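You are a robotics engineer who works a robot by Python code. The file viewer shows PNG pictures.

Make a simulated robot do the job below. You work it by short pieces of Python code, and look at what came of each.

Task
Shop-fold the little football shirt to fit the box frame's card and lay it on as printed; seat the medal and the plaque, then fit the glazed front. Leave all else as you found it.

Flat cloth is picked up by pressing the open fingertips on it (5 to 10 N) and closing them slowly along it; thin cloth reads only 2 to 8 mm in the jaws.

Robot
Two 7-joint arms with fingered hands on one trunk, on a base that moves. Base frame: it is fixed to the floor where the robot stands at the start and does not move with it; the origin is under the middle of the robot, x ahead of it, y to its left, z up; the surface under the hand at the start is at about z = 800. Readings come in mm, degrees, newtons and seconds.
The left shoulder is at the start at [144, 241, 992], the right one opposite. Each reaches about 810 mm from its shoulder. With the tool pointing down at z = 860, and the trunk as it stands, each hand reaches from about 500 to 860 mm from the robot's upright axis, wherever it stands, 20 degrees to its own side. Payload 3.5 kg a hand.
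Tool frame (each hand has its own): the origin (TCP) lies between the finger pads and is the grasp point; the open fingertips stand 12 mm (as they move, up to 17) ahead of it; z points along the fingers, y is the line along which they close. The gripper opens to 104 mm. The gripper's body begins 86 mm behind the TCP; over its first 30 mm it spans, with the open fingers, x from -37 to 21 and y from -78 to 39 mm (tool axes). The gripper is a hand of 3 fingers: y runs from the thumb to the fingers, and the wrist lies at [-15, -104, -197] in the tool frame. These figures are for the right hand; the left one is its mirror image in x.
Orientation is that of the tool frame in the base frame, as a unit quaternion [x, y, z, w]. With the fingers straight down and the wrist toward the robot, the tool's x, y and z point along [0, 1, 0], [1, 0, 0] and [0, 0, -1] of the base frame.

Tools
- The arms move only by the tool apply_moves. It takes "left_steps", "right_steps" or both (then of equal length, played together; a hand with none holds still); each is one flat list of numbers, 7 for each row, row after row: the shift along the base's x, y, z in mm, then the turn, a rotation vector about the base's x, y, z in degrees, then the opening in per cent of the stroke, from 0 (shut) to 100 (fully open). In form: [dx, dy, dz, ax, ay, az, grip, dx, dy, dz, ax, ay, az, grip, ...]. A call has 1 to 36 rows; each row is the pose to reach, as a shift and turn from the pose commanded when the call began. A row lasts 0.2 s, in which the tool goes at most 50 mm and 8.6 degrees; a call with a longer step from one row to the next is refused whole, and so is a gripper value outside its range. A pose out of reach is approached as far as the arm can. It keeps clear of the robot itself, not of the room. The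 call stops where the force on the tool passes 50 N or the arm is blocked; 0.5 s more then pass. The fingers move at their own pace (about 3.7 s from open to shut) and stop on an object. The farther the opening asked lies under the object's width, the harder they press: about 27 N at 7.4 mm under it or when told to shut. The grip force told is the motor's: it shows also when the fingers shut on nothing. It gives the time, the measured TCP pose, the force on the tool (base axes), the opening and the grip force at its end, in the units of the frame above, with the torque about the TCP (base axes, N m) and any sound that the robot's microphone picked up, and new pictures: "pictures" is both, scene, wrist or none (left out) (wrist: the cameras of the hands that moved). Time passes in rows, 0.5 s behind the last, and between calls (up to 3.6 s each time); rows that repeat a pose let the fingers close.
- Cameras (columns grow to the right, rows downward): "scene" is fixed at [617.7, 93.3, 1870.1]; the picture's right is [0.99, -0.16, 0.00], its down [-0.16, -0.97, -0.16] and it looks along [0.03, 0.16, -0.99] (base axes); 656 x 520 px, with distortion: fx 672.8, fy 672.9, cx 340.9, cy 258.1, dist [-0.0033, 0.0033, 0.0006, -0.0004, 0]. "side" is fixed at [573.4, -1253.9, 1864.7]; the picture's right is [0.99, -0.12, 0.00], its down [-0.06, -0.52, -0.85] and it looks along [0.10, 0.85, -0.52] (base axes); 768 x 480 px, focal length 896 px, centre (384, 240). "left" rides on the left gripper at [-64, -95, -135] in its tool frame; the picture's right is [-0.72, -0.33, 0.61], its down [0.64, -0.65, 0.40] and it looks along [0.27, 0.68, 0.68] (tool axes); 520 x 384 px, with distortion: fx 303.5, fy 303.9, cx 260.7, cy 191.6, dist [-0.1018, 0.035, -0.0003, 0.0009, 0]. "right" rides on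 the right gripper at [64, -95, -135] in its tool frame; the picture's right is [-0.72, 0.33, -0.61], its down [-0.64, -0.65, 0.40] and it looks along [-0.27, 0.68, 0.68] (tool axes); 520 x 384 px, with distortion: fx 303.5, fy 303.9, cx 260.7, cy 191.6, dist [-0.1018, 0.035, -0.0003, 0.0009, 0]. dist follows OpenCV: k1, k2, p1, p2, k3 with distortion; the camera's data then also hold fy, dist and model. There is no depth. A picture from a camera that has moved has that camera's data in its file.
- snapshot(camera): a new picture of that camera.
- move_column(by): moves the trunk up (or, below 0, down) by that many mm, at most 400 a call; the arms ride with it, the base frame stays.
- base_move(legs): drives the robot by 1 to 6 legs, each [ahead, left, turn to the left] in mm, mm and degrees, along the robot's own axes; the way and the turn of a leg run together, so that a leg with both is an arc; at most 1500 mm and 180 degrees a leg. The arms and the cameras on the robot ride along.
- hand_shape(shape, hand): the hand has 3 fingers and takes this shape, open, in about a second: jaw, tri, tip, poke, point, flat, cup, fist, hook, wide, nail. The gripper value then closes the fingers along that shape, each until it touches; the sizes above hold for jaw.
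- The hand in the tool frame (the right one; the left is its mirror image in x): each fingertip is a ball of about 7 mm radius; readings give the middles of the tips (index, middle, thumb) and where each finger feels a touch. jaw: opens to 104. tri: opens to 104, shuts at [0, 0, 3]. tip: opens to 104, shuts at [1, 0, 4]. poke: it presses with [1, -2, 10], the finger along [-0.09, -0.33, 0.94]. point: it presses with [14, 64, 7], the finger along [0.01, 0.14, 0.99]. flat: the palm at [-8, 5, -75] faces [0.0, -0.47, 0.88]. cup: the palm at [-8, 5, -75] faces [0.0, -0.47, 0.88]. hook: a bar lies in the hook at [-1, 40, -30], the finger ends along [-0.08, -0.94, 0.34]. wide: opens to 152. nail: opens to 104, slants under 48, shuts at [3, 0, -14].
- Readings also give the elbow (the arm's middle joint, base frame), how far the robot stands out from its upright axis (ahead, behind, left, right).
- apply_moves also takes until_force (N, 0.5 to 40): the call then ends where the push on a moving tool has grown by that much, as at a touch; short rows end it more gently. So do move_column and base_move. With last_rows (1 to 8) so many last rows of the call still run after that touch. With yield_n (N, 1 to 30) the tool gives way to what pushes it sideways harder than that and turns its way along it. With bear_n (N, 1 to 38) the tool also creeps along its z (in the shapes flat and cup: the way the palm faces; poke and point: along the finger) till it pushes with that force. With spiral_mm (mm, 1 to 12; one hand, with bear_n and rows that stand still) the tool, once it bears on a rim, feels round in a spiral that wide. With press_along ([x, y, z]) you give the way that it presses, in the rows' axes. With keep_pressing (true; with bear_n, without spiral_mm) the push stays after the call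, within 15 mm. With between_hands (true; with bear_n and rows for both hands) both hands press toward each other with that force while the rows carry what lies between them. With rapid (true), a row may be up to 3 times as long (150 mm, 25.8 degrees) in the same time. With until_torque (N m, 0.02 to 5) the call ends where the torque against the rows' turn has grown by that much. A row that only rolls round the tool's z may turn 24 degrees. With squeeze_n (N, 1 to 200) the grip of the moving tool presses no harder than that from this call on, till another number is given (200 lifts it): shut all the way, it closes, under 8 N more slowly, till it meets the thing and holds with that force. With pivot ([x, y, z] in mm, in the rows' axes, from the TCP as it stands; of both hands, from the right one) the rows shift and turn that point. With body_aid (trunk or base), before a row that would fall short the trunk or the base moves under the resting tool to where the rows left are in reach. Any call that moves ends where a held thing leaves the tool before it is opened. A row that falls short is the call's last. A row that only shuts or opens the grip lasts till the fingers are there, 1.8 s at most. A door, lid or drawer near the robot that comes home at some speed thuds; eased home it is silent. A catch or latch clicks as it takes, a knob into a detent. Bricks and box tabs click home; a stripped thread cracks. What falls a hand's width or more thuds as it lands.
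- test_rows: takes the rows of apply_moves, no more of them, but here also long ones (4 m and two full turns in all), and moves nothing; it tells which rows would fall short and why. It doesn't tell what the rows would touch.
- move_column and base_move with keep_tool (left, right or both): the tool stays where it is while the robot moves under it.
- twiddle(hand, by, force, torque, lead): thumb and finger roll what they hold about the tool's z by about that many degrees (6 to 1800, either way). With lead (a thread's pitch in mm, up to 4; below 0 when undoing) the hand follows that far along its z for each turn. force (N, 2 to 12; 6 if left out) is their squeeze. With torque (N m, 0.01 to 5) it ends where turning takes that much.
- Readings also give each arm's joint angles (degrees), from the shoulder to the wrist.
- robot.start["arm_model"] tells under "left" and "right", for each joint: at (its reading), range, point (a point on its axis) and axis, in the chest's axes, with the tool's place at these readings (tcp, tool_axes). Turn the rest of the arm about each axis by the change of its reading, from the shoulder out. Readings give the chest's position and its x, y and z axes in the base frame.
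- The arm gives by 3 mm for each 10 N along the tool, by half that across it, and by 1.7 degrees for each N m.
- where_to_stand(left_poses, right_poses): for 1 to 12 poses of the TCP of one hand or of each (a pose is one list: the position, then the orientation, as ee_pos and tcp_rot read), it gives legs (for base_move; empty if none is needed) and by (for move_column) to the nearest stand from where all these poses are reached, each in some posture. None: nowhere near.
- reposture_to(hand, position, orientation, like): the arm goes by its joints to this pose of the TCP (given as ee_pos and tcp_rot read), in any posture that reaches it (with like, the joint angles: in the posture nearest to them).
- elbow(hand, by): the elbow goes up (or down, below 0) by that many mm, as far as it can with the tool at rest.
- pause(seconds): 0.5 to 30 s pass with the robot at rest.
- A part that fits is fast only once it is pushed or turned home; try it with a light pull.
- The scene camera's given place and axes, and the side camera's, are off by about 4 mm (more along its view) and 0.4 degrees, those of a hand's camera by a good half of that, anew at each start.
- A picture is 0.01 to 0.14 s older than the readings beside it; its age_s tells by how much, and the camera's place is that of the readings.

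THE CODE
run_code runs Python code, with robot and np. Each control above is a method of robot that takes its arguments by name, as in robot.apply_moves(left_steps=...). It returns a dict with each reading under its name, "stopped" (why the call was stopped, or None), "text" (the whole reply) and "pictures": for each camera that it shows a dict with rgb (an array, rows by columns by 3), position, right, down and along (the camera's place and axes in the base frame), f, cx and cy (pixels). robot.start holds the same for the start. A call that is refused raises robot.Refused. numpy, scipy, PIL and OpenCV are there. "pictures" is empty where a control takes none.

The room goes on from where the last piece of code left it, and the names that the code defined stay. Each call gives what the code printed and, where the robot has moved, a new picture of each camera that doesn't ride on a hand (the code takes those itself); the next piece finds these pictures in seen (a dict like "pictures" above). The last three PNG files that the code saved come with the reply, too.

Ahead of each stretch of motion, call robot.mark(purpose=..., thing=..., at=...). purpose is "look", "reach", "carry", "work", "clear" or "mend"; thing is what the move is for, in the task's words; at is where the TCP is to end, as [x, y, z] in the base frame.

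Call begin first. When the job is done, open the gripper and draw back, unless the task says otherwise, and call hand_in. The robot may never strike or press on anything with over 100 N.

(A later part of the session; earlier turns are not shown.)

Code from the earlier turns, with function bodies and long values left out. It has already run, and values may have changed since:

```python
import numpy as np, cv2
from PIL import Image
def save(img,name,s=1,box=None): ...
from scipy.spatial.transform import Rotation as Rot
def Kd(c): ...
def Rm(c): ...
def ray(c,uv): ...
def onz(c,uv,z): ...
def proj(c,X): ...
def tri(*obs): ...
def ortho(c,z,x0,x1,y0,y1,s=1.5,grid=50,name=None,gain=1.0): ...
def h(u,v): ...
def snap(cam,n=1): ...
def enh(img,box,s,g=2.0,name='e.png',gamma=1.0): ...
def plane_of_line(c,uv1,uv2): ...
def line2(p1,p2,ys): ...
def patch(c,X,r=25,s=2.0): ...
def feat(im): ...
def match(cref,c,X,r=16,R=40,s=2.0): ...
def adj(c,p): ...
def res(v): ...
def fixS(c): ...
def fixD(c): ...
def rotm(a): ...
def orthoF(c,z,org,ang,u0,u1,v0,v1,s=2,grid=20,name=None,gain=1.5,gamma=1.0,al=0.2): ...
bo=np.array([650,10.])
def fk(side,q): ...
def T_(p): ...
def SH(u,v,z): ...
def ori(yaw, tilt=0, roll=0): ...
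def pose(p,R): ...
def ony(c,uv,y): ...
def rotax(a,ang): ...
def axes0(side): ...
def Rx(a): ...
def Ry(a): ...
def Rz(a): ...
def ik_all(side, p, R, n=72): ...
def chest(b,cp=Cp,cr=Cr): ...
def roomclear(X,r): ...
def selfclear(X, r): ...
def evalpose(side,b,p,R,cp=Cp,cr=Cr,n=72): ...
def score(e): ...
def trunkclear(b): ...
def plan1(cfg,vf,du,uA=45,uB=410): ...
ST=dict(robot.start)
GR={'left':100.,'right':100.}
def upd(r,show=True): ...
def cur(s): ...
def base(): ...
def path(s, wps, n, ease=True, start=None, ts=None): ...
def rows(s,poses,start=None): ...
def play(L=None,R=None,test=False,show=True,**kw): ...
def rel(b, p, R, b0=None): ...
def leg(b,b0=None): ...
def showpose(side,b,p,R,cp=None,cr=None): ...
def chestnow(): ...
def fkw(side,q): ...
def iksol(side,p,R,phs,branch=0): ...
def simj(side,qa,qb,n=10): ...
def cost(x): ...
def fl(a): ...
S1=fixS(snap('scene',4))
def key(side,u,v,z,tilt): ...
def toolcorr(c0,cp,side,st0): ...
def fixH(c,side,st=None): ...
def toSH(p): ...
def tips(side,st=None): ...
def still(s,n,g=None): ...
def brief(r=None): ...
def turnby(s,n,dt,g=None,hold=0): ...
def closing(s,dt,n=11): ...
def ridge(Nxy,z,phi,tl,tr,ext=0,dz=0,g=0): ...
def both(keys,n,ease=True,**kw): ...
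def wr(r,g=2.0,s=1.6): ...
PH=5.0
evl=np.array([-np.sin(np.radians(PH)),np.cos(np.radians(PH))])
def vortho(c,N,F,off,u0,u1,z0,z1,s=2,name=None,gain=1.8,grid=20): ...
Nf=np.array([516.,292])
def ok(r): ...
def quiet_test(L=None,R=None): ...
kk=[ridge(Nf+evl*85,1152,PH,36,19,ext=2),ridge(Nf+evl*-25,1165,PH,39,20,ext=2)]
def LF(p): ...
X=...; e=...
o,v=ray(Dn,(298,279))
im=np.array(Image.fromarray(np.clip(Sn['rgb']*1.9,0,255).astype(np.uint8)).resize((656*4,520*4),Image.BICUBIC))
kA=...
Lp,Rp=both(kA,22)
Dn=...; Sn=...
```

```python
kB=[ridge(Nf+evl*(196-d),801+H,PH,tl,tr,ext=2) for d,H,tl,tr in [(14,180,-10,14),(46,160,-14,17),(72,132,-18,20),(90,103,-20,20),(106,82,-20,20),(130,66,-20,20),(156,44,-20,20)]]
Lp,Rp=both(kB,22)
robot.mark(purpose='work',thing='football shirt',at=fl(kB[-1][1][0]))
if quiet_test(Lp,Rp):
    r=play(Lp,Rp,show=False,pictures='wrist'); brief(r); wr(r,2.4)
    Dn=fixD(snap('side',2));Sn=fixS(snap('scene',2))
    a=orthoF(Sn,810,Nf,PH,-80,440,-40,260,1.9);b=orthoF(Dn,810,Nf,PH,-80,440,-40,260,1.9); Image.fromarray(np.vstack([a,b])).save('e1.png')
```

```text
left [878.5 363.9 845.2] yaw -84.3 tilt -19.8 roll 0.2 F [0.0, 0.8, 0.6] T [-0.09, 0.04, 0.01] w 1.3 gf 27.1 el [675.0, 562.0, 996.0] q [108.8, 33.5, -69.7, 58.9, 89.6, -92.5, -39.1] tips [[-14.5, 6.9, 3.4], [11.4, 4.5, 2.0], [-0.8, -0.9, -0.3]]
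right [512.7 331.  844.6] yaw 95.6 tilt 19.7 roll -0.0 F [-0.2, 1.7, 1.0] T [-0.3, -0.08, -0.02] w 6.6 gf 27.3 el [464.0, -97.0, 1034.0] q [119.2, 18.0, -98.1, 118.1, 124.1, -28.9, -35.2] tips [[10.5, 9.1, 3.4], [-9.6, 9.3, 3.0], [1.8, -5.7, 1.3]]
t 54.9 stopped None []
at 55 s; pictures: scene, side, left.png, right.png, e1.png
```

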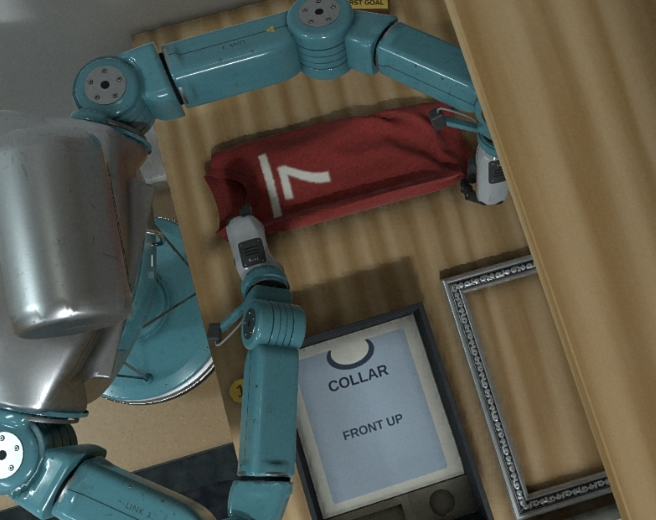

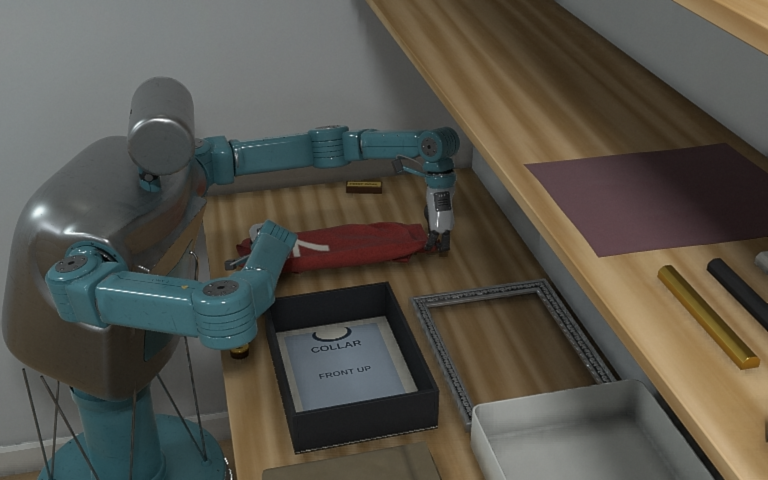

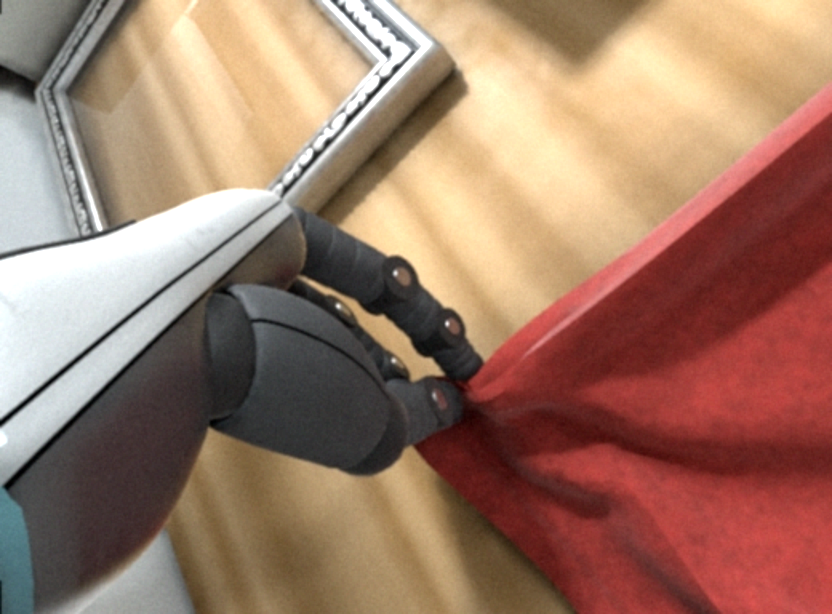

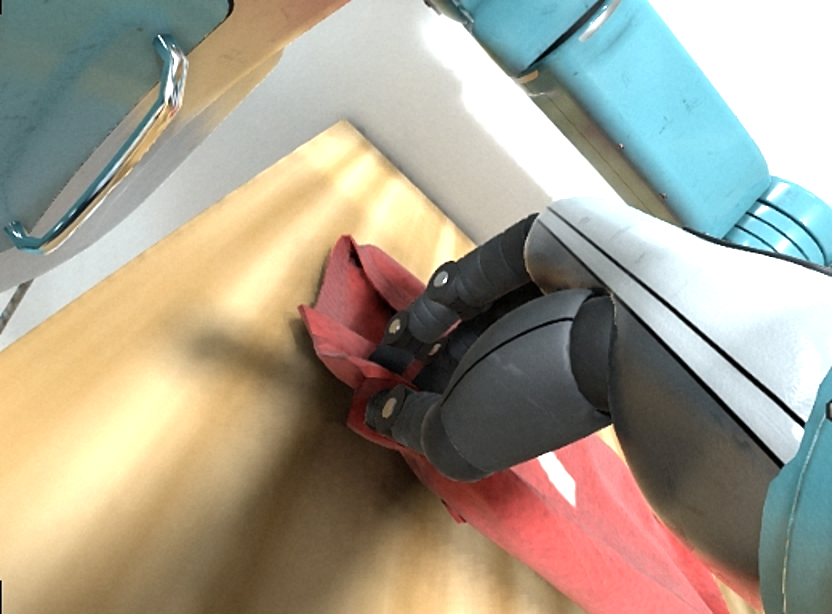

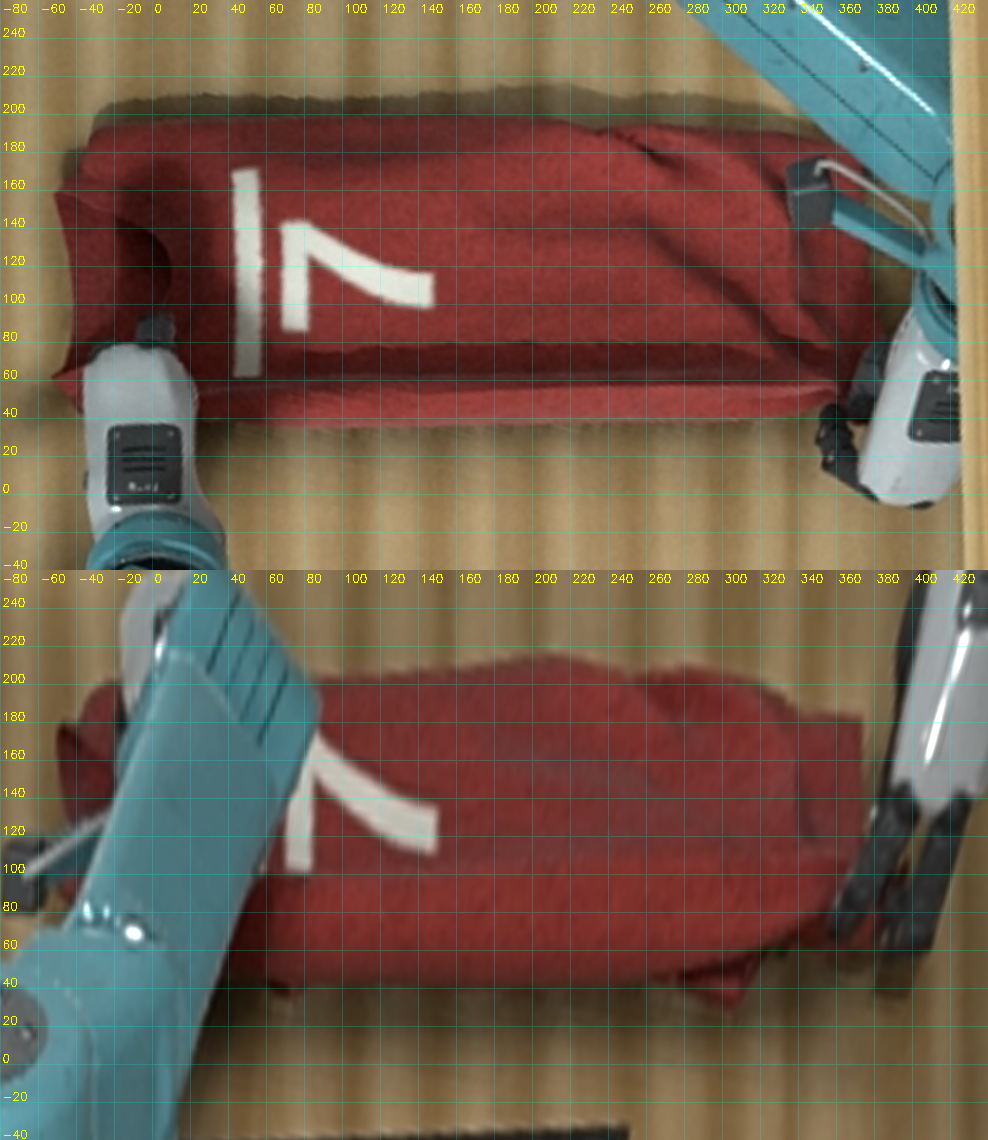

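```python
kB=[ridge(Nf+evl*d,z,PH,tl,tr,ext=3) for d,z,tl,tr in [(20,831,-22,22),(6,821,-24,24)]]
Lp,Rp=both(kB,7)
robot.mark(purpose='work',thing='football shirt',at=fl(kB[-1][1][0]))
p,R,_=kB[-1][1]; print(roomclear(np.array([p+R.apply([64,-95,-135]),p+R.apply([-15,-104,-197]),p+R.apply([0,-78,-86])]),0))
def look2(z=815,org=None,ang=None,box=(-80,440,-40,260),s=1.9,name='e1.png'):
    global Dn,Sn
    Dn=fixD(snap('side',2));Sn=fixS(snap('scene',2))
    org=Nf if org is None else org; ang=PH if ang is None else ang
    a=orthoF(Sn,z,org,ang,*box,s,gain=1.8);b=orthoF(Dn,z,org,ang,*box,s,gain=1.8); Image.fromarray(np.vstack([a,b])).save(name)
if quiet_test(Lp,Rp):
    r=play(Lp,Rp,show=False,pictures='wrist'); brief(r); wr(r,2.0); look2()
```

```text
[51.04884738 77.66784428 44.3735898 ]
left [881.7 329.8 821.4] yaw -84.2 tilt -24.1 roll 0.1 F [-0.2, 1.0, 0.4] T [-0.11, 0.04, 0.01] w 1.3 gf 27.4 el [678.0, 516.0, 993.0] q [108.6, 24.9, -72.5, 50.5, 86.1, -91.9, -39.3] tips [[-14.5, 6.9, 3.4], [11.4, 4.5, 2.0], [-0.8, -0.9, -0.3]]
right [515.4 298.1 821.5] yaw 95.9 tilt 23.8 roll 0.1 F [-0.8, 0.9, 1.6] T [-0.28, -0.16, -0.12] w 6.6 gf 27.1 el [443.0, -132.0, 989.0] q [110.4, 25.9, -96.6, 119.0, 126.7, -31.7, -46.8] tips [[10.5, 9.1, 3.4], [-9.6, 9.3, 3.0], [1.8, -5.7, 1.3]]
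t 57.0 stopped None []
at 57 s; pictures: scene, side, left.png, right.png, e1.png
```

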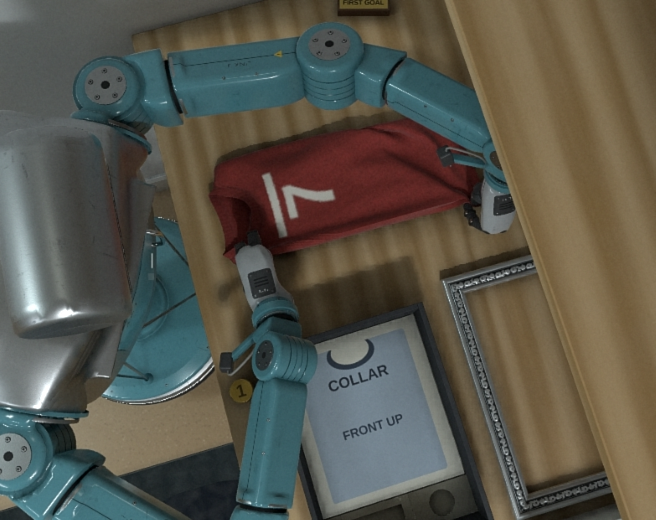

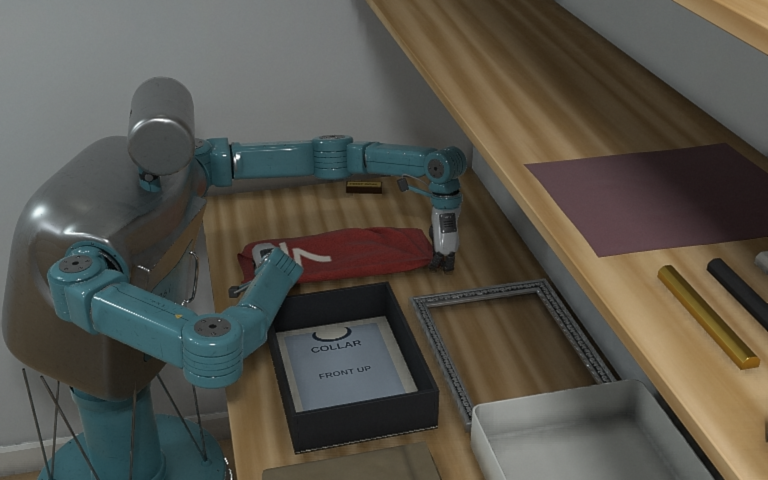

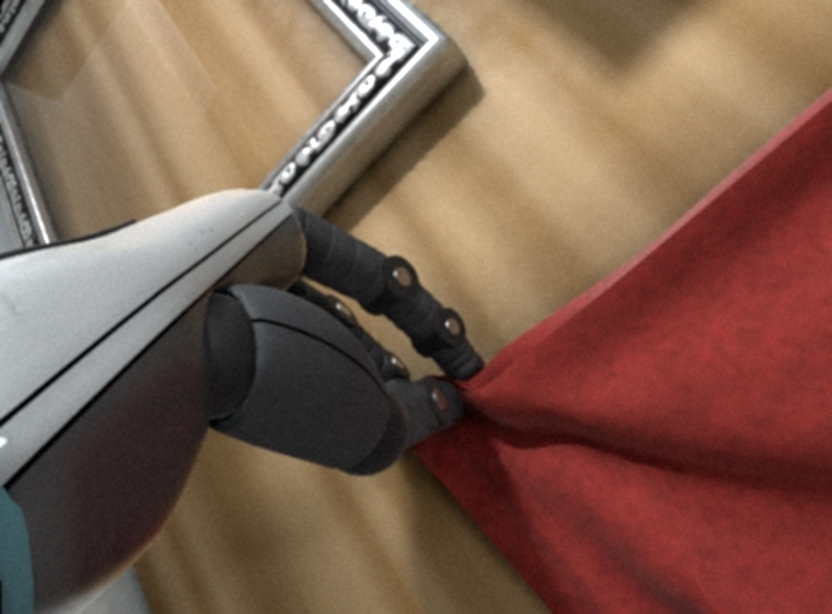

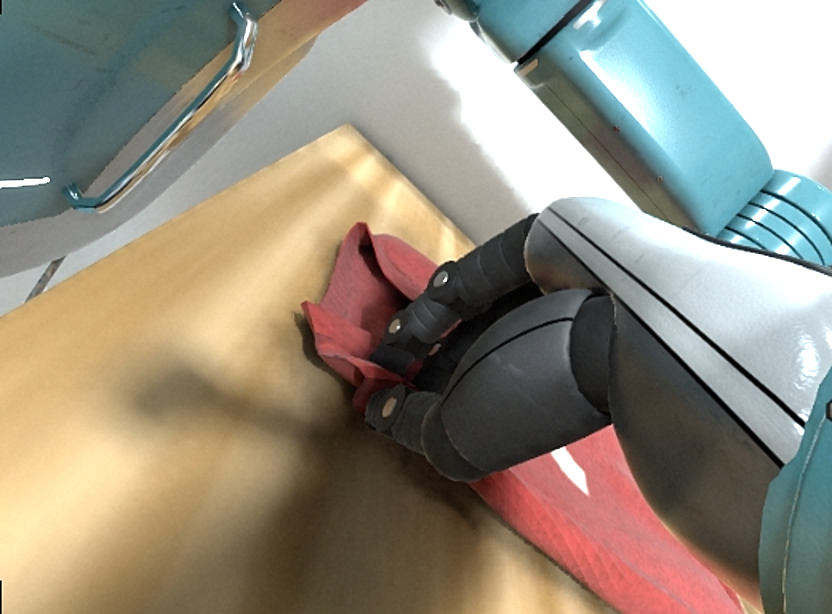

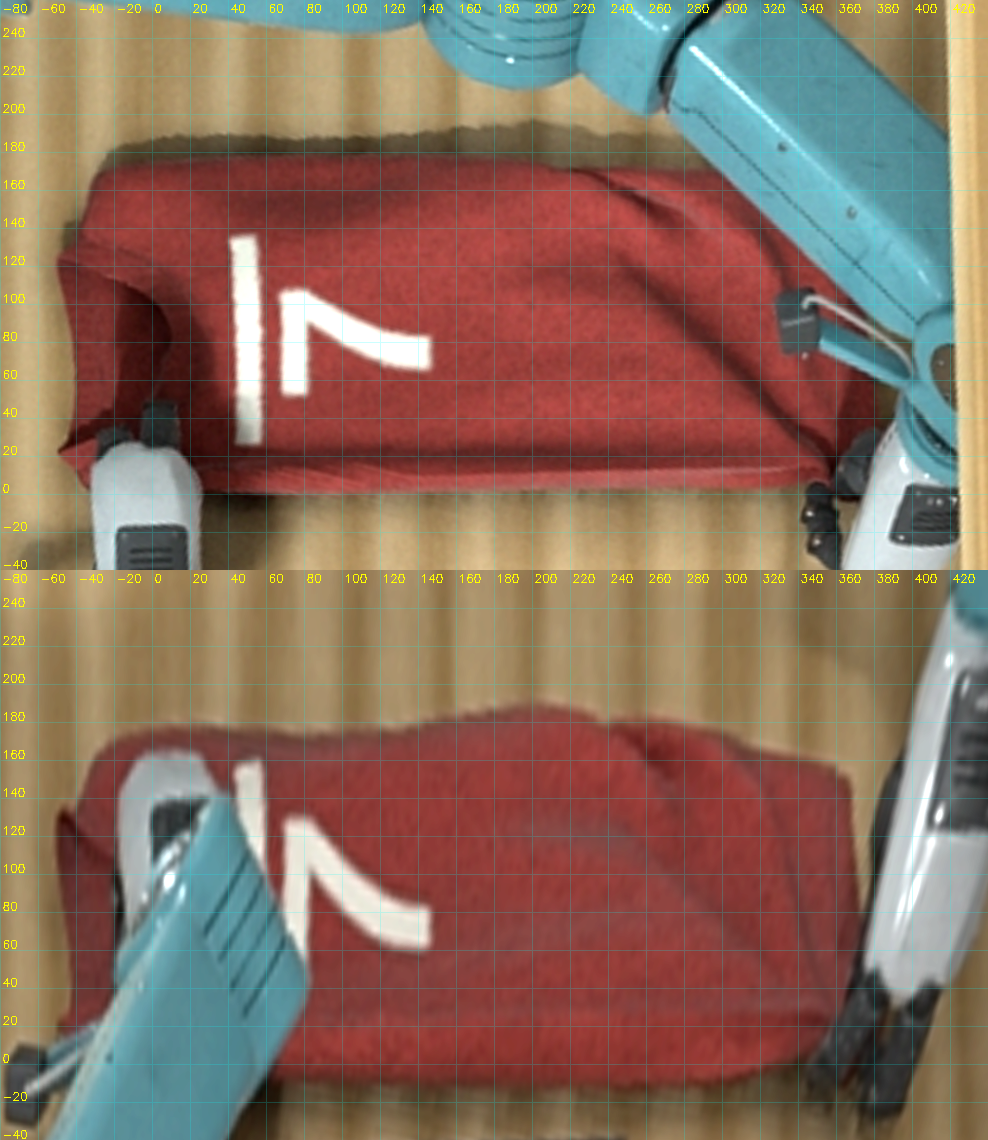

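```python
def release(s,g=32,back=70,up=50,n=8):
    p,R=cur(s); z=R.as_matrix()[:,2]
    out=[(p,R,g)]
    yaw=np.degrees(np.arctan2(R.as_matrix()[1,1],R.as_matrix()[0,1]))
    GR[s]=g
    return out+path(s,[(p-z*back,R,g),(p-z*back+[0,0,up],ori(yaw,5 if s=='left' else 12),g+10)],n)
robot.mark(purpose='clear',thing='football shirt',at=fl(cur('right')[0]+[0,-28,114]))
Lp,Rp=release('left'),release('right')
if quiet_test(Lp,Rp):
    r=play(Lp,Rp,show=False,pictures='wrist'); brief(r); wr(r,2.0); look2()
```

```text
left [884.7 301.4 936. ] yaw -84.5 tilt 4.8 roll 0.1 F [-0.5, -0.3, -0.2] T [0.01, -0.07, 0.02] w 43.6 gf 0.0 el [675.0, 562.0, 1008.0] q [110.5, 33.2, -58.0, 57.0, 99.6, -85.0, -39.6] tips [[-6.1, 29.4, 3.4], [10.9, 28.3, 4.6], [0.2, -29.9, 3.5]]
right [518.3 270.4 935.7] yaw 95.7 tilt 12.2 roll -0.1 F [-0.9, 0.0, 0.0] T [0.0, -0.12, -0.1] w 41.2 gf 0.0 el [429.0, -124.0, 1088.0] q [130.0, 25.4, -88.2, 115.1, 136.1, -48.3, -35.0] tips [[6.4, 28.0, 4.8], [-10.2, 28.7, 4.4], [-0.2, -29.4, 2.3]]
t 59.9 stopped None []
at 60 s; pictures: scene, side, left.png, right.png, e1.png
```

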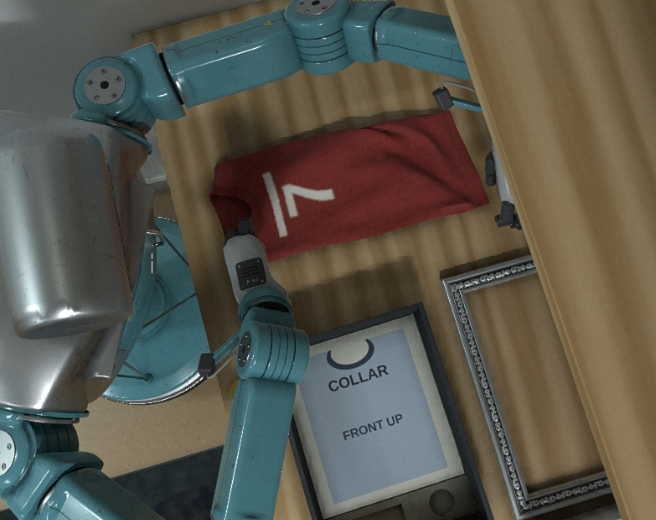

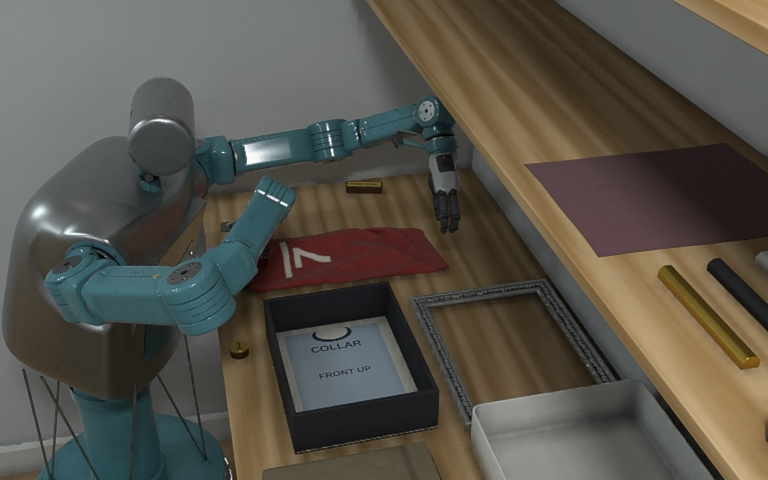

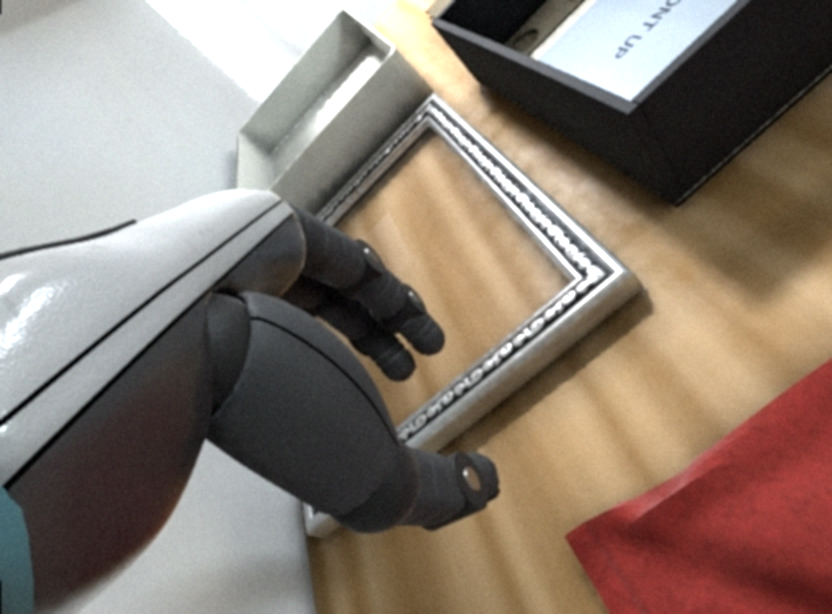

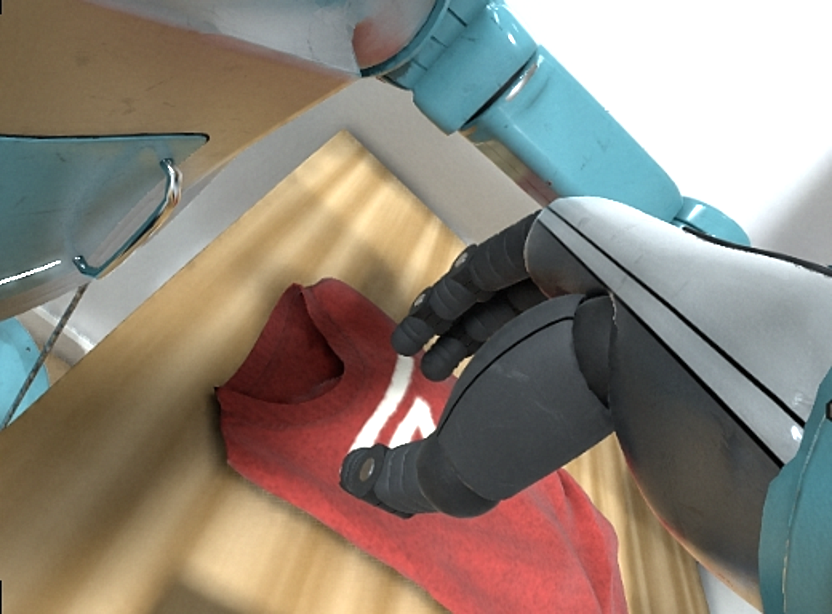

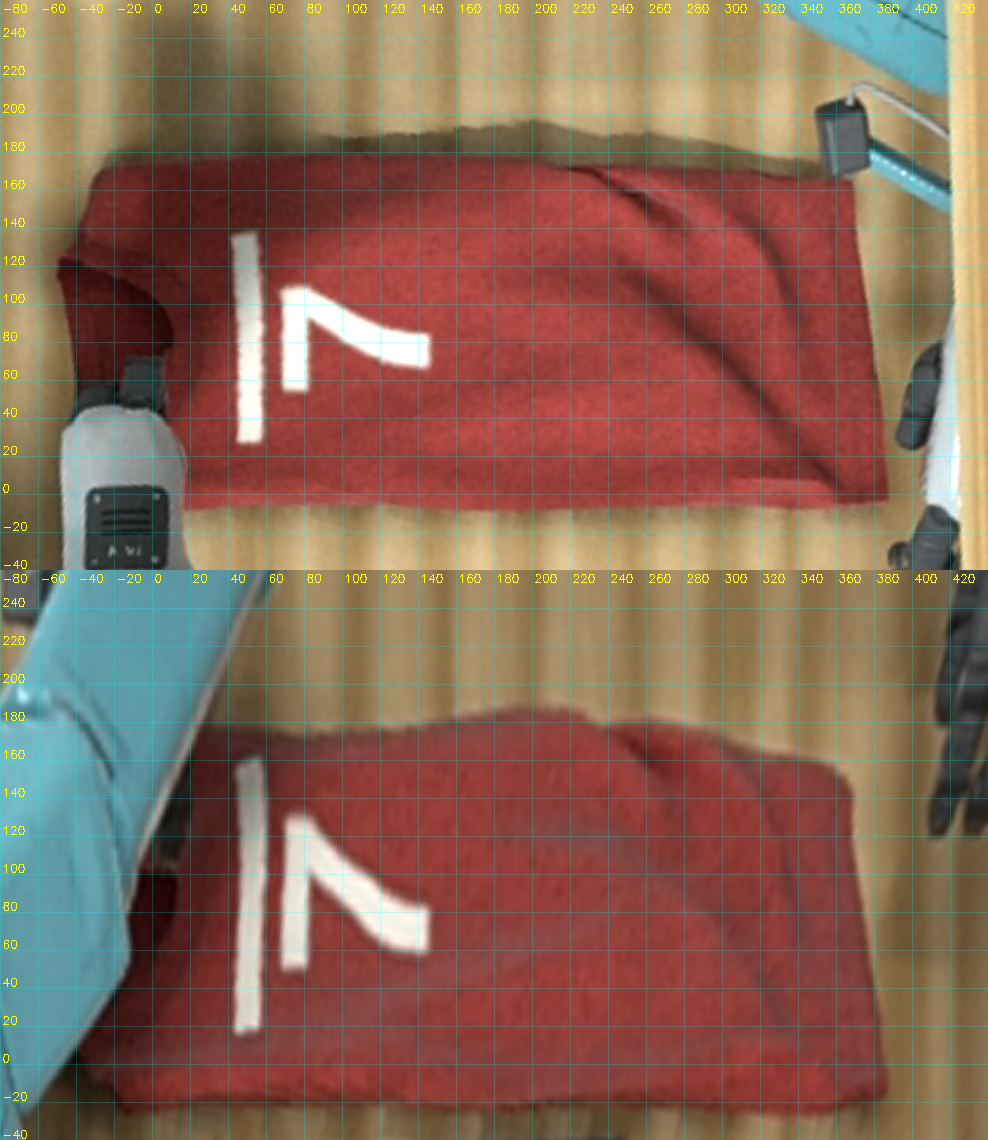

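```python
Cp0=np.array(robot.start['chest position']);Cr0=np.array(robot.start['chest axes']).T
def LFw(u,v,z): return np.r_[Nf+rotm(PH)@np.array([u,v]),z]
# box frame from the clear scene picture
a=orthoF(S1,806,bo,7.2,-160,160,-200,180,2.6,name='e1.png',gain=1.7)
def TW(x,y,z): return np.r_[bo+rotm(7.2)@np.array([x,y]),z]
SPL=12;ROL=4
def pair(c,ang,tilt,half=68,spl=SPL,rol=ROL,g=0):
    n=np.array([-np.sin(np.radians(ang)),np.cos(np.radians(ang)),0])
    T=Rot.from_euler('z',ang,degrees=True)*Rot.from_euler('y',-tilt,degrees=True)*Rot.from_euler('z',-ang,degrees=True)
    return (np.array(c)+n*half,T*ori(ang-spl,0,-rol),g),(np.array(c)-n*half,T*ori(ang+spl,0,rol),g)
def camd(k): return np.linalg.norm(k[0][0]+k[0][1].apply([-64,-95,-135])-k[1][0]-k[1][1].apply([64,-95,-135]))
kg=pair(LFw(177,85,820),PH,0); print(camd(kg),kg[0][0]+kg[0][1].apply([15,-104,-197]),kg[1][0]+kg[1][1].apply([-15,-104,-197]))
def score2(e):
    if e is None: return -99
    m=np.minimum(np.minimum(e['out'][0][1].clip(-50,None)*0+np.maximum(e['out'][0][1],e['out'][1][1])*3,e['rc']),e['sc'])
    return float(min(m.max(),(580-e['L'])*1.5))
def search(keys,hs,bys,backs=(20,70,120)):
    best=[]
    for hd in hs:
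        for by in bys:
            for bk in backs:
                b=np.array([200.,by,hd]); b[0]+=trunkclear(b)-bk; sc=[]
                for k in keys:
                    for s_,kk in zip(('left','right'),k):
                        if kk is not None: sc.append(score2(evalpose(s_,b,kk[0],kk[1].as_matrix(),n=36)))
                    if min(sc)<-30: break
                best.append((round(min(sc)),b.round(),np.round(sc)))
    best.sort(key=lambda x:-x[0])
    for x in best[:8]: print(x)
search([kg,pair(LFw(177,85,1080),PH,15)],range(-20,21,10),range(200,361,40))
print()
AB=-82.8
search([pair(TW(4,125,1110),AB,10),pair(TW(4,110,1010),AB,0),pair(TW(4,-65,845),AB,-30)],range(-60,-9,10),range(80,321,40))
```

```text
69.02799072154735 [ 579.26515189  501.01028673 1015.4737708 ] [ 599.78179122  266.50402618 1015.4737708 ]
(35, array([ 85., 200.,  20.]), array([ 35., 101.,  41.,  66.]))
(31, array([ 80., 240.,  20.]), array([31., 90., 38., 68.]))
(26, array([ 72., 320.,  20.]), array([26., 68., 33., 72.]))
(23, array([130., 240.,  20.]), array([25., 60., 23., 55.]))
(22, array([ 76., 280.,  20.]), array([22., 77., 35., 73.]))
(20, array([135., 200.,  20.]), array([20., 77., 27., 57.]))
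(14, array([126., 280.,  20.]), array([24., 46., 14., 60.]))
(13, array([133., 200., -10.]), array([14., 23., 13., 22.]))

(-30, array([147., 320., -40.]), array([ 11., -30.]))
(-36, array([187., 160., -10.]), array([ 11., -36.]))
(-38, array([ 87., 160., -10.]), array([ 11., -38.]))
(-39, array([152., 280., -40.]), array([ 11., -39.]))
(-39, array([172., 200., -20.]), array([ 11., -39.]))
(-39, array([122., 200., -20.]), array([ 11., -39.]))
(-39, array([137., 160., -10.]), array([ 11., -39.]))
(-40, array([108., 240., -30.]), array([ 11., -40.]))
at 60 s; pictures: e1.png
```

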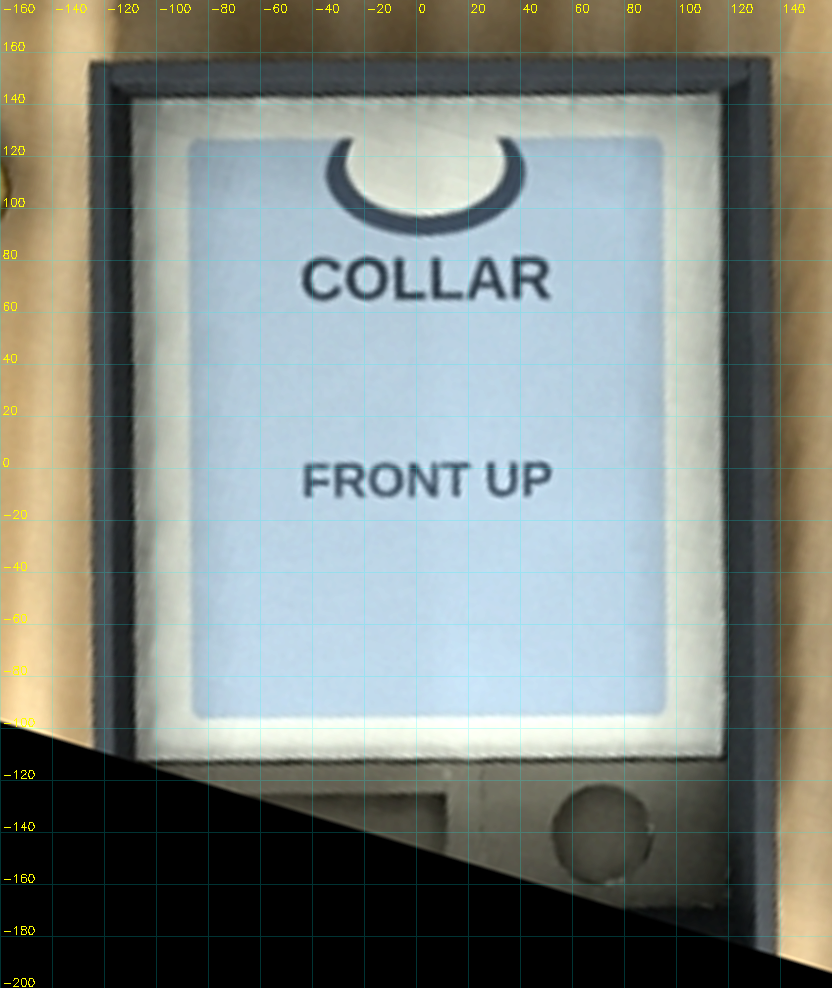

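```python
def pair(c,ang,tilt,half=68,tr=None,g=0):
    n=np.array([-np.sin(np.radians(ang)),np.cos(np.radians(ang)),0])
    return (np.array(c)+n*half,ori(ang,tilt),g),(np.array(c)-n*half,ori(ang+180,-tilt if tr is None else tr),g)
kg=pair(LFw(177,85,820),PH,0)
search([kg,pair(LFw(150,60,1060),PH-15,10,tr=20)],range(0,61,10),range(40,321,40),backs=(20,70))
print()
search([pair(TW(4,125,1110),AB,15,tr=20),pair(TW(4,110,1010),AB,0,tr=10),pair(TW(4,-65,845),AB,-30,tr=20)],range(-30,41,10),range(-120,201,40),backs=(20,70))
```

```text
(41, array([177.,  40.,  50.]), array([70., 82., 58., 41.]))
(39, array([173.,  80.,  50.]), array([61., 75., 62., 39.]))
(34, array([172., 120.,  40.]), array([78., 77., 73., 34.]))
(33, array([177.,  80.,  40.]), array([90., 80., 90., 33.]))
(33, array([168., 120.,  50.]), array([50., 78., 53., 33.]))
(30, array([168., 160.,  40.]), array([61., 81., 59., 30.]))
(28, array([181.,  40.,  40.]), array([104.,  71., 104.,  28.]))
(25, array([179., 160.,  30.]), array([45., 78., 45., 25.]))

(41, array([171., 120., -30.]), array([ 41.,  46.,  77.,  50., 107.,  74.]))
(41, array([167., 160., -30.]), array([ 41.,  61.,  90.,  67., 107.,  74.]))
(41, array([163., 200., -30.]), array([41., 73., 97., 78., 90., 74.]))
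(41, array([189.,  40., -20.]), array([ 41.,  58.,  87.,  59., 105.,  74.]))
(41, array([185.,  80., -20.]), array([ 41.,  74.,  86.,  76., 103.,  74.]))
(41, array([135.,  80., -20.]), array([41., 59., 95., 64., 98., 74.]))
(41, array([181., 120., -20.]), array([41., 80., 97., 87., 91., 74.]))
(41, array([131., 120., -20.]), array([41., 74., 97., 78., 69., 74.]))
at 60 s; pictures: none, as the robot has not moved
```

```python
B2=np.array([170.,120,40]); B3=np.array([178.,120,-15])
b0=base(); lg=leg(B2); print(lg,trunkclear(B2),trunkclear(B3),[round(trunkclear(np.array([172,120,hh]))) for hh in range(-20,41,10)])
def arc(b0,lg,t):
    th=lg[2]*t; d=rotm(b0[2]+th/2)@np.array(lg[:2])*t*np.sinc(np.radians(th/2)/np.pi); return np.r_[b0[:2]+d,b0[2]+th]
print([(arc(b0,lg,t).round(),round(trunkclear(arc(b0,lg,t)))) for t in np.linspace(0,1,6)])
kpre=pair(LFw(177,85,950),PH,0,g=82)
kr=[rel(B2,k[0],k[1])+(82,) for k in kpre]
print(kr[0][0],kr[1][0])
Lp,Rp=both([kr],14)
print(quiet_test(Lp,Rp))
seq=[kpre,pair(LFw(177,85,815),PH,0),pair(LFw(170,75,1060),PH-10,10,tr=20)]
print(quiet_test([rel(B2,*k[0][:2])+(50,) for k in seq],[rel(B2,*k[1][:2])+(50,) for k in seq]))
for k in seq: showpose('left',B2,*k[0][:2]);showpose('right',B2,*k[1][:2])
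```

```text
[-26.6, -227.6, 59.8] 22.263478035072353 29.753121209135685 [28, 39, 48, 51, 41, 31, 20]
[(array([157., 338., -20.]), 21), (array([141., 296.,  -8.]), 53), (array([134., 250.,   4.]), 76), (array([137., 205.,  16.]), 70), (array([149., 161.,  28.]), 53), (array([170., 120.,  40.]), 22)]
[706.65185688  69.53984671 950.        ] [595.5201507   -8.85494829 950.        ]
True
TEST: right hand would fall short: row 3 (row 3: joint 5, 6 at its end (1 is at the shoulder); short by 8.0 mm and 1.0 degrees; another posture of the arm reaches the last pose; with body_aid the robot looks for a place from which the rows are in reach)
left 
False
left [679. 460. 950.] L 479 W [ 574.  466. 1147.] | 29:(3,75,34) 45:(7,92,50) 59:(14,103,65) 74:(22,78,75) 90:(29,64,83) 105:(31,60,87) 119:(32,67,87) 135:(24,86,84) 149:(16,114,77) 165:(8,149,49) 180:(2,190,17)
right [691. 324. 950.] L 505 W [ 794.  349. 1147.] | 90:(4,101,128) 105:(9,119,127) 119:(14,135,122) 135:(8,135,115)
left [679. 460. 815.] L 454 W [ 574.  466. 1012.] | 14:(2,-25,24) 29:(10,-16,45) 45:(18,4,63) 59:(25,35,76) 74:(30,61,85) 90:(33,46,90) 105:(34,43,92) 119:(32,53,89) 135:(29,74,83) 149:(17,106,73) 165:(7,145,59)
right [691. 324. 815.] L 481 W [ 794.  349. 1012.] | 74:(7,27,132) 90:(16,65,134) 105:(23,86,132) 119:(22,106,127) 135:(6,123,119)
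left [ 685.  449. 1060.] L 495 W [ 550.  476. 1236.] | 29:(2,143,33) 45:(10,137,49) 59:(18,106,63) 74:(24,83,75) 90:(29,69,83) 105:(32,65,89) 119:(26,72,90) 135:(17,89,89) 149:(9,115,75) 165:(2,147,50)
right [ 673.  314. 1060.] L 541 W [ 839.  314. 1210.] | 105:(0,80,123)
at 60 s; pictures: scene, side
```

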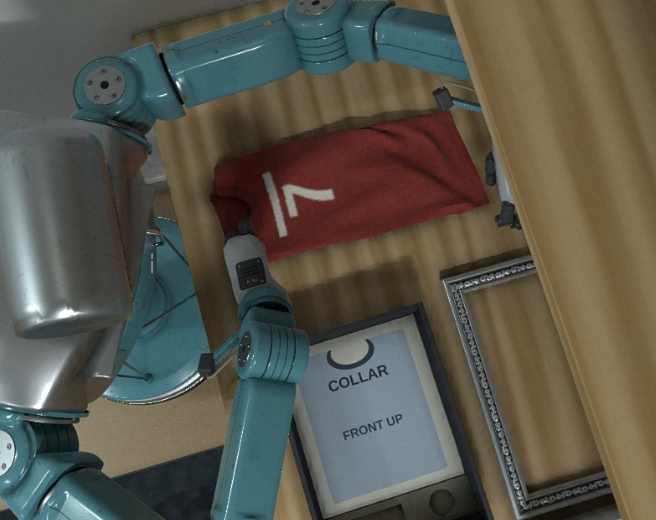

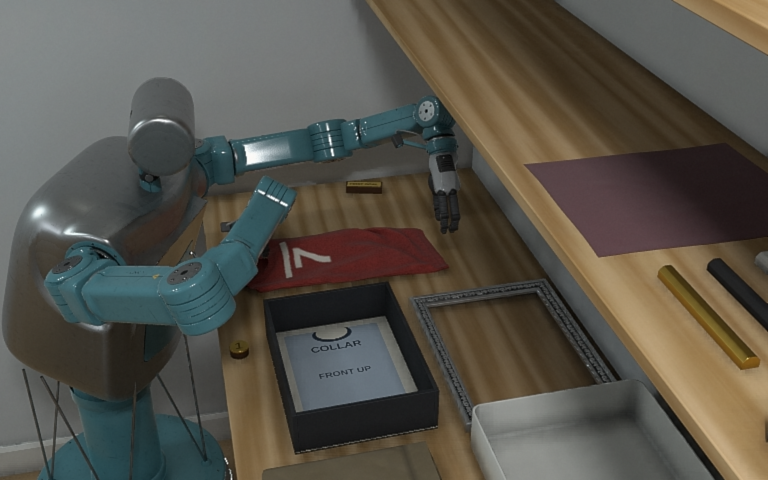

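```python
seq=[kpre,pair(LFw(177,85,815),PH,0),pair(LFw(168,78,960),PH-6,3,tr=0),pair(LFw(150,55,1040),PH-18,8,tr=8),pair(LFw(130,30,1105),PH-33,14,tr=16)]
okk=quiet_test([rel(B2,*k[0][:2])+(50,) for k in seq],[rel(B2,*k[1][:2])+(50,) for k in seq]); print(okk)
for k in seq[2:]: showpose('left',B2,*k[0][:2]);showpose('right',B2,*k[1][:2])
if okk:
    robot.mark(purpose='reach',thing='football shirt',at=fl(kg[1][0]))
    r=play(Lp,Rp,show=False); brief(r)
    S3=fixS(snap('scene',3));D3=fixD(snap('side',3));L3=snap('left',3);R3=snap('right',3);ST3=dict(ST)
    for s_ in ('left','right'):
        el=np.array(ST[s_+'_elbow']); print(s_,[round(float(roomclear(rel(base(),el,Rot.identity(),arc(base(),lg,t))[0],58)[0])) for t in np.linspace(0,1,6)])
    enh(L3['rgb'],(0,0,520,384),1.8,2.0,'left.png');enh(R3['rgb'],(0,0,520,384),1.8,2.0,'right.png')
```

```text
True
left [678. 452. 960.] L 471 W [ 563.  469. 1152.] | 29:(4,73,36) 45:(9,91,53) 59:(17,96,68) 74:(25,70,79) 90:(31,56,87) 105:(33,52,91) 119:(33,60,91) 135:(23,79,88) 149:(14,108,80) 165:(7,145,51)
right [675. 316. 960.] L 487 W [ 780.  330. 1157.] | 74:(3,84,132) 90:(9,104,134) 105:(15,123,132) 119:(19,132,127) 135:(6,126,119)
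left [ 676.  426. 1040.] L 489 W [ 552.  470. 1221.] | 29:(2,129,32) 45:(10,138,48) 59:(18,106,63) 74:(24,82,75) 90:(29,68,83) 105:(32,64,89) 119:(27,70,90) 135:(18,87,88) 149:(10,114,76) 165:(2,147,50)
right [ 645.  294. 1040.] L 481 W [ 776.  279. 1221.] | 59:(3,69,136) 74:(9,69,140) 90:(14,69,141) 105:(16,69,138) 119:(6,69,132)
left [ 675.  393. 1105.] L 514 W [ 550.  477. 1271.] | 29:(1,152,30) 45:(9,147,45) 59:(16,119,59) 74:(21,98,70) 90:(26,85,78) 105:(29,82,83) 119:(24,87,85) 135:(16,102,84) 149:(8,124,67) 165:(1,152,45)
right [ 611.  273. 1105.] L 460 W [ 755.  214. 1266.] | 29:(5,26,133) 45:(12,26,142) 59:(18,26,148) 74:(23,26,150) 90:(15,26,149) 105:(10,26,145) 119:(3,26,137)
left [706.9  70.4 948.6] yaw -55.0 tilt 0.1 roll -0.1 F [-0.1, 0.1, 0.2] T [0.0, 0.01, -0.01] w 84.2 gf 0.1 el [660.0, 428.0, 1049.0] q [119.7, 7.6, -72.5, 81.5, 73.0, -80.9, 39.1] tips [[-7.4, 48.7, 3.5], [10.9, 49.1, 4.3], [0.6, -51.5, 2.7]]
right [595.5  -9.  949.6] yaw 125.3 tilt -0.1 roll 0.1 F [-0.4, -0.2, 0.4] T [0.02, -0.06, -0.02] w 86.5 gf 0.1 el [411.0, -153.0, 1063.0] q [125.1, 32.3, -84.1, 71.4, 136.6, -112.1, -90.9] tips [[6.4, 49.1, 3.4], [-10.7, 48.5, 3.5], [0.2, -51.4, 3.1]]
t 63.2 stopped None []
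left [192, 192, 140, 97, 66, 51]
right [169, 132, 124, 124, 124, 124]
at 63 s; pictures: scene, side, left.png, right.png
```

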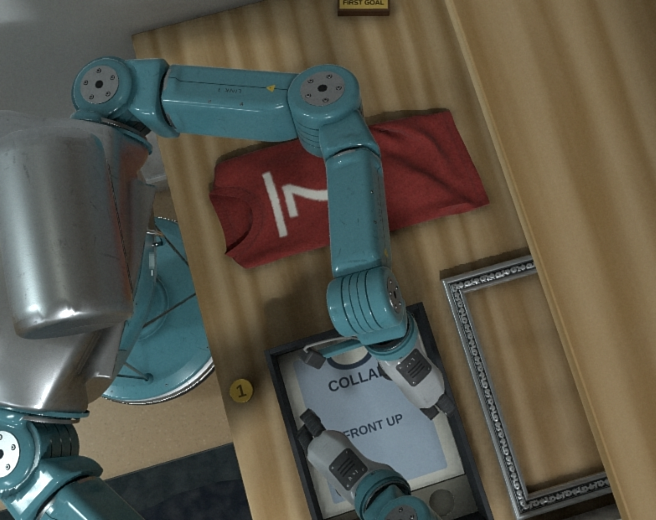

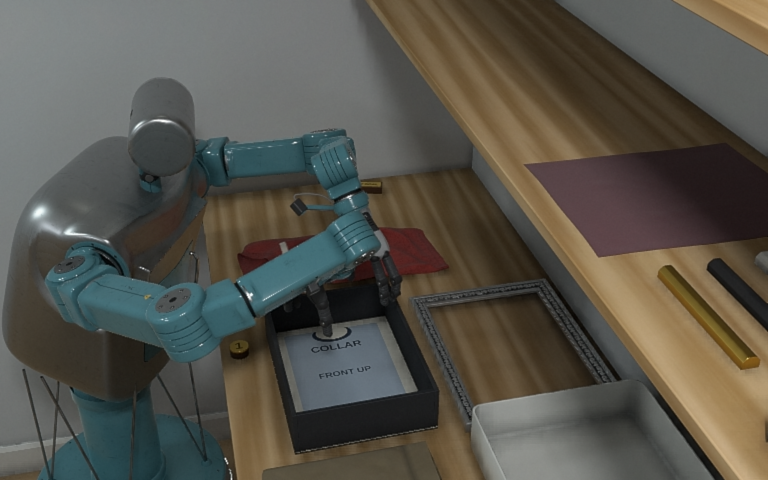

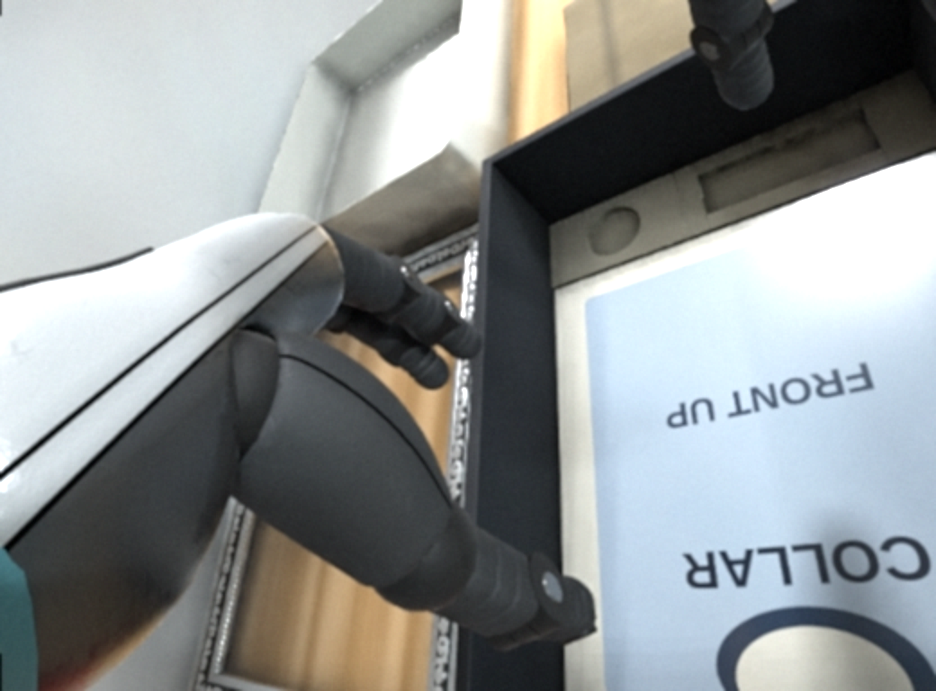

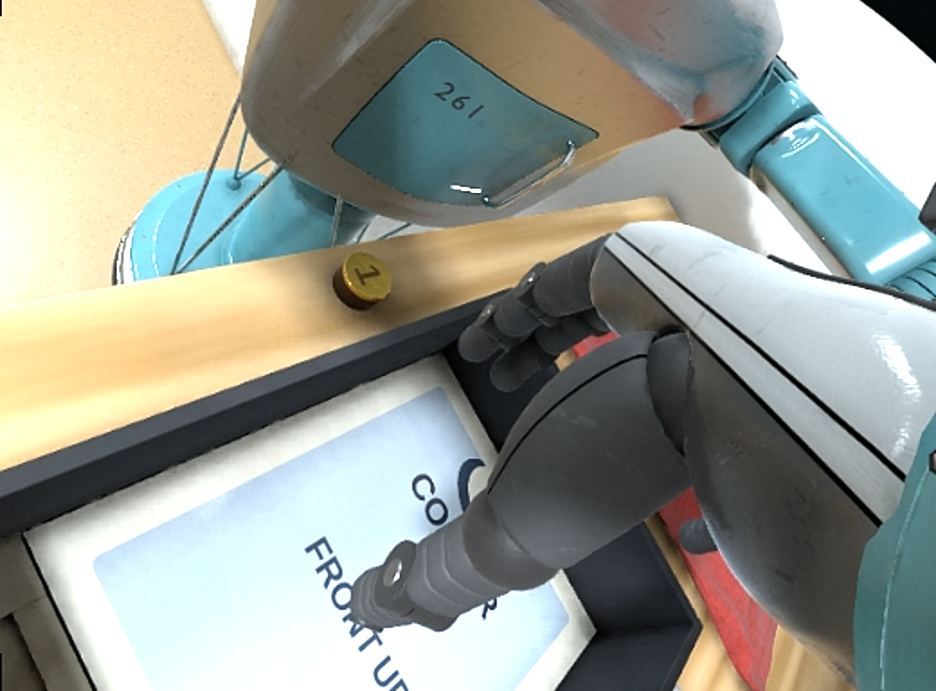

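```python
r=upd(robot.base_move(legs=[leg(B2)]),False); brief(r); print(base())
L4=snap('left',3);R4=snap('right',3);ST4=dict(ST)
a=orthoF(L4,812,Nf,PH,-80,440,-40,260,1.9,gain=2.2);b=orthoF(R4,812,Nf,PH,-80,440,-40,260,1.9,gain=1.8); Image.fromarray(np.vstack([a,b])).save('e1.png')
enh(L4['rgb'],(0,0,520,384),1.8,2.0,'left.png');enh(R4['rgb'],(0,0,520,384),1.8,1.8,'right.png')
```

```text
left [680.5 460.  948.9] yaw 4.8 tilt 0.2 roll -0.2 F [-0.2, -0.4, -0.3] T [0.05, -0.05, 0.05] w 84.2 gf 0.1 el [348.0, 599.0, 1049.0] q [119.7, 7.6, -72.5, 81.4, 73.0, -80.8, 39.1] tips [[-7.4, 48.7, 3.5], [10.9, 49.1, 4.3], [0.6, -51.5, 2.7]]
right [692.5 324.2 949.9] yaw -175.1 tilt -0.2 roll 0.2 F [-0.4, -0.7, 0.4] T [0.12, -0.08, -0.03] w 86.5 gf 0.0 el [724.0, 92.0, 1063.0] q [125.1, 32.3, -84.1, 71.4, 136.6, -112.1, -90.8] tips [[6.4, 49.1, 3.4], [-10.7, 48.5, 3.5], [0.2, -51.4, 3.1]]
t 66.3 stopped None []
[170.6 118.6  39.8]
at 66 s; pictures: scene, side, e1.png, left.png, right.png
```

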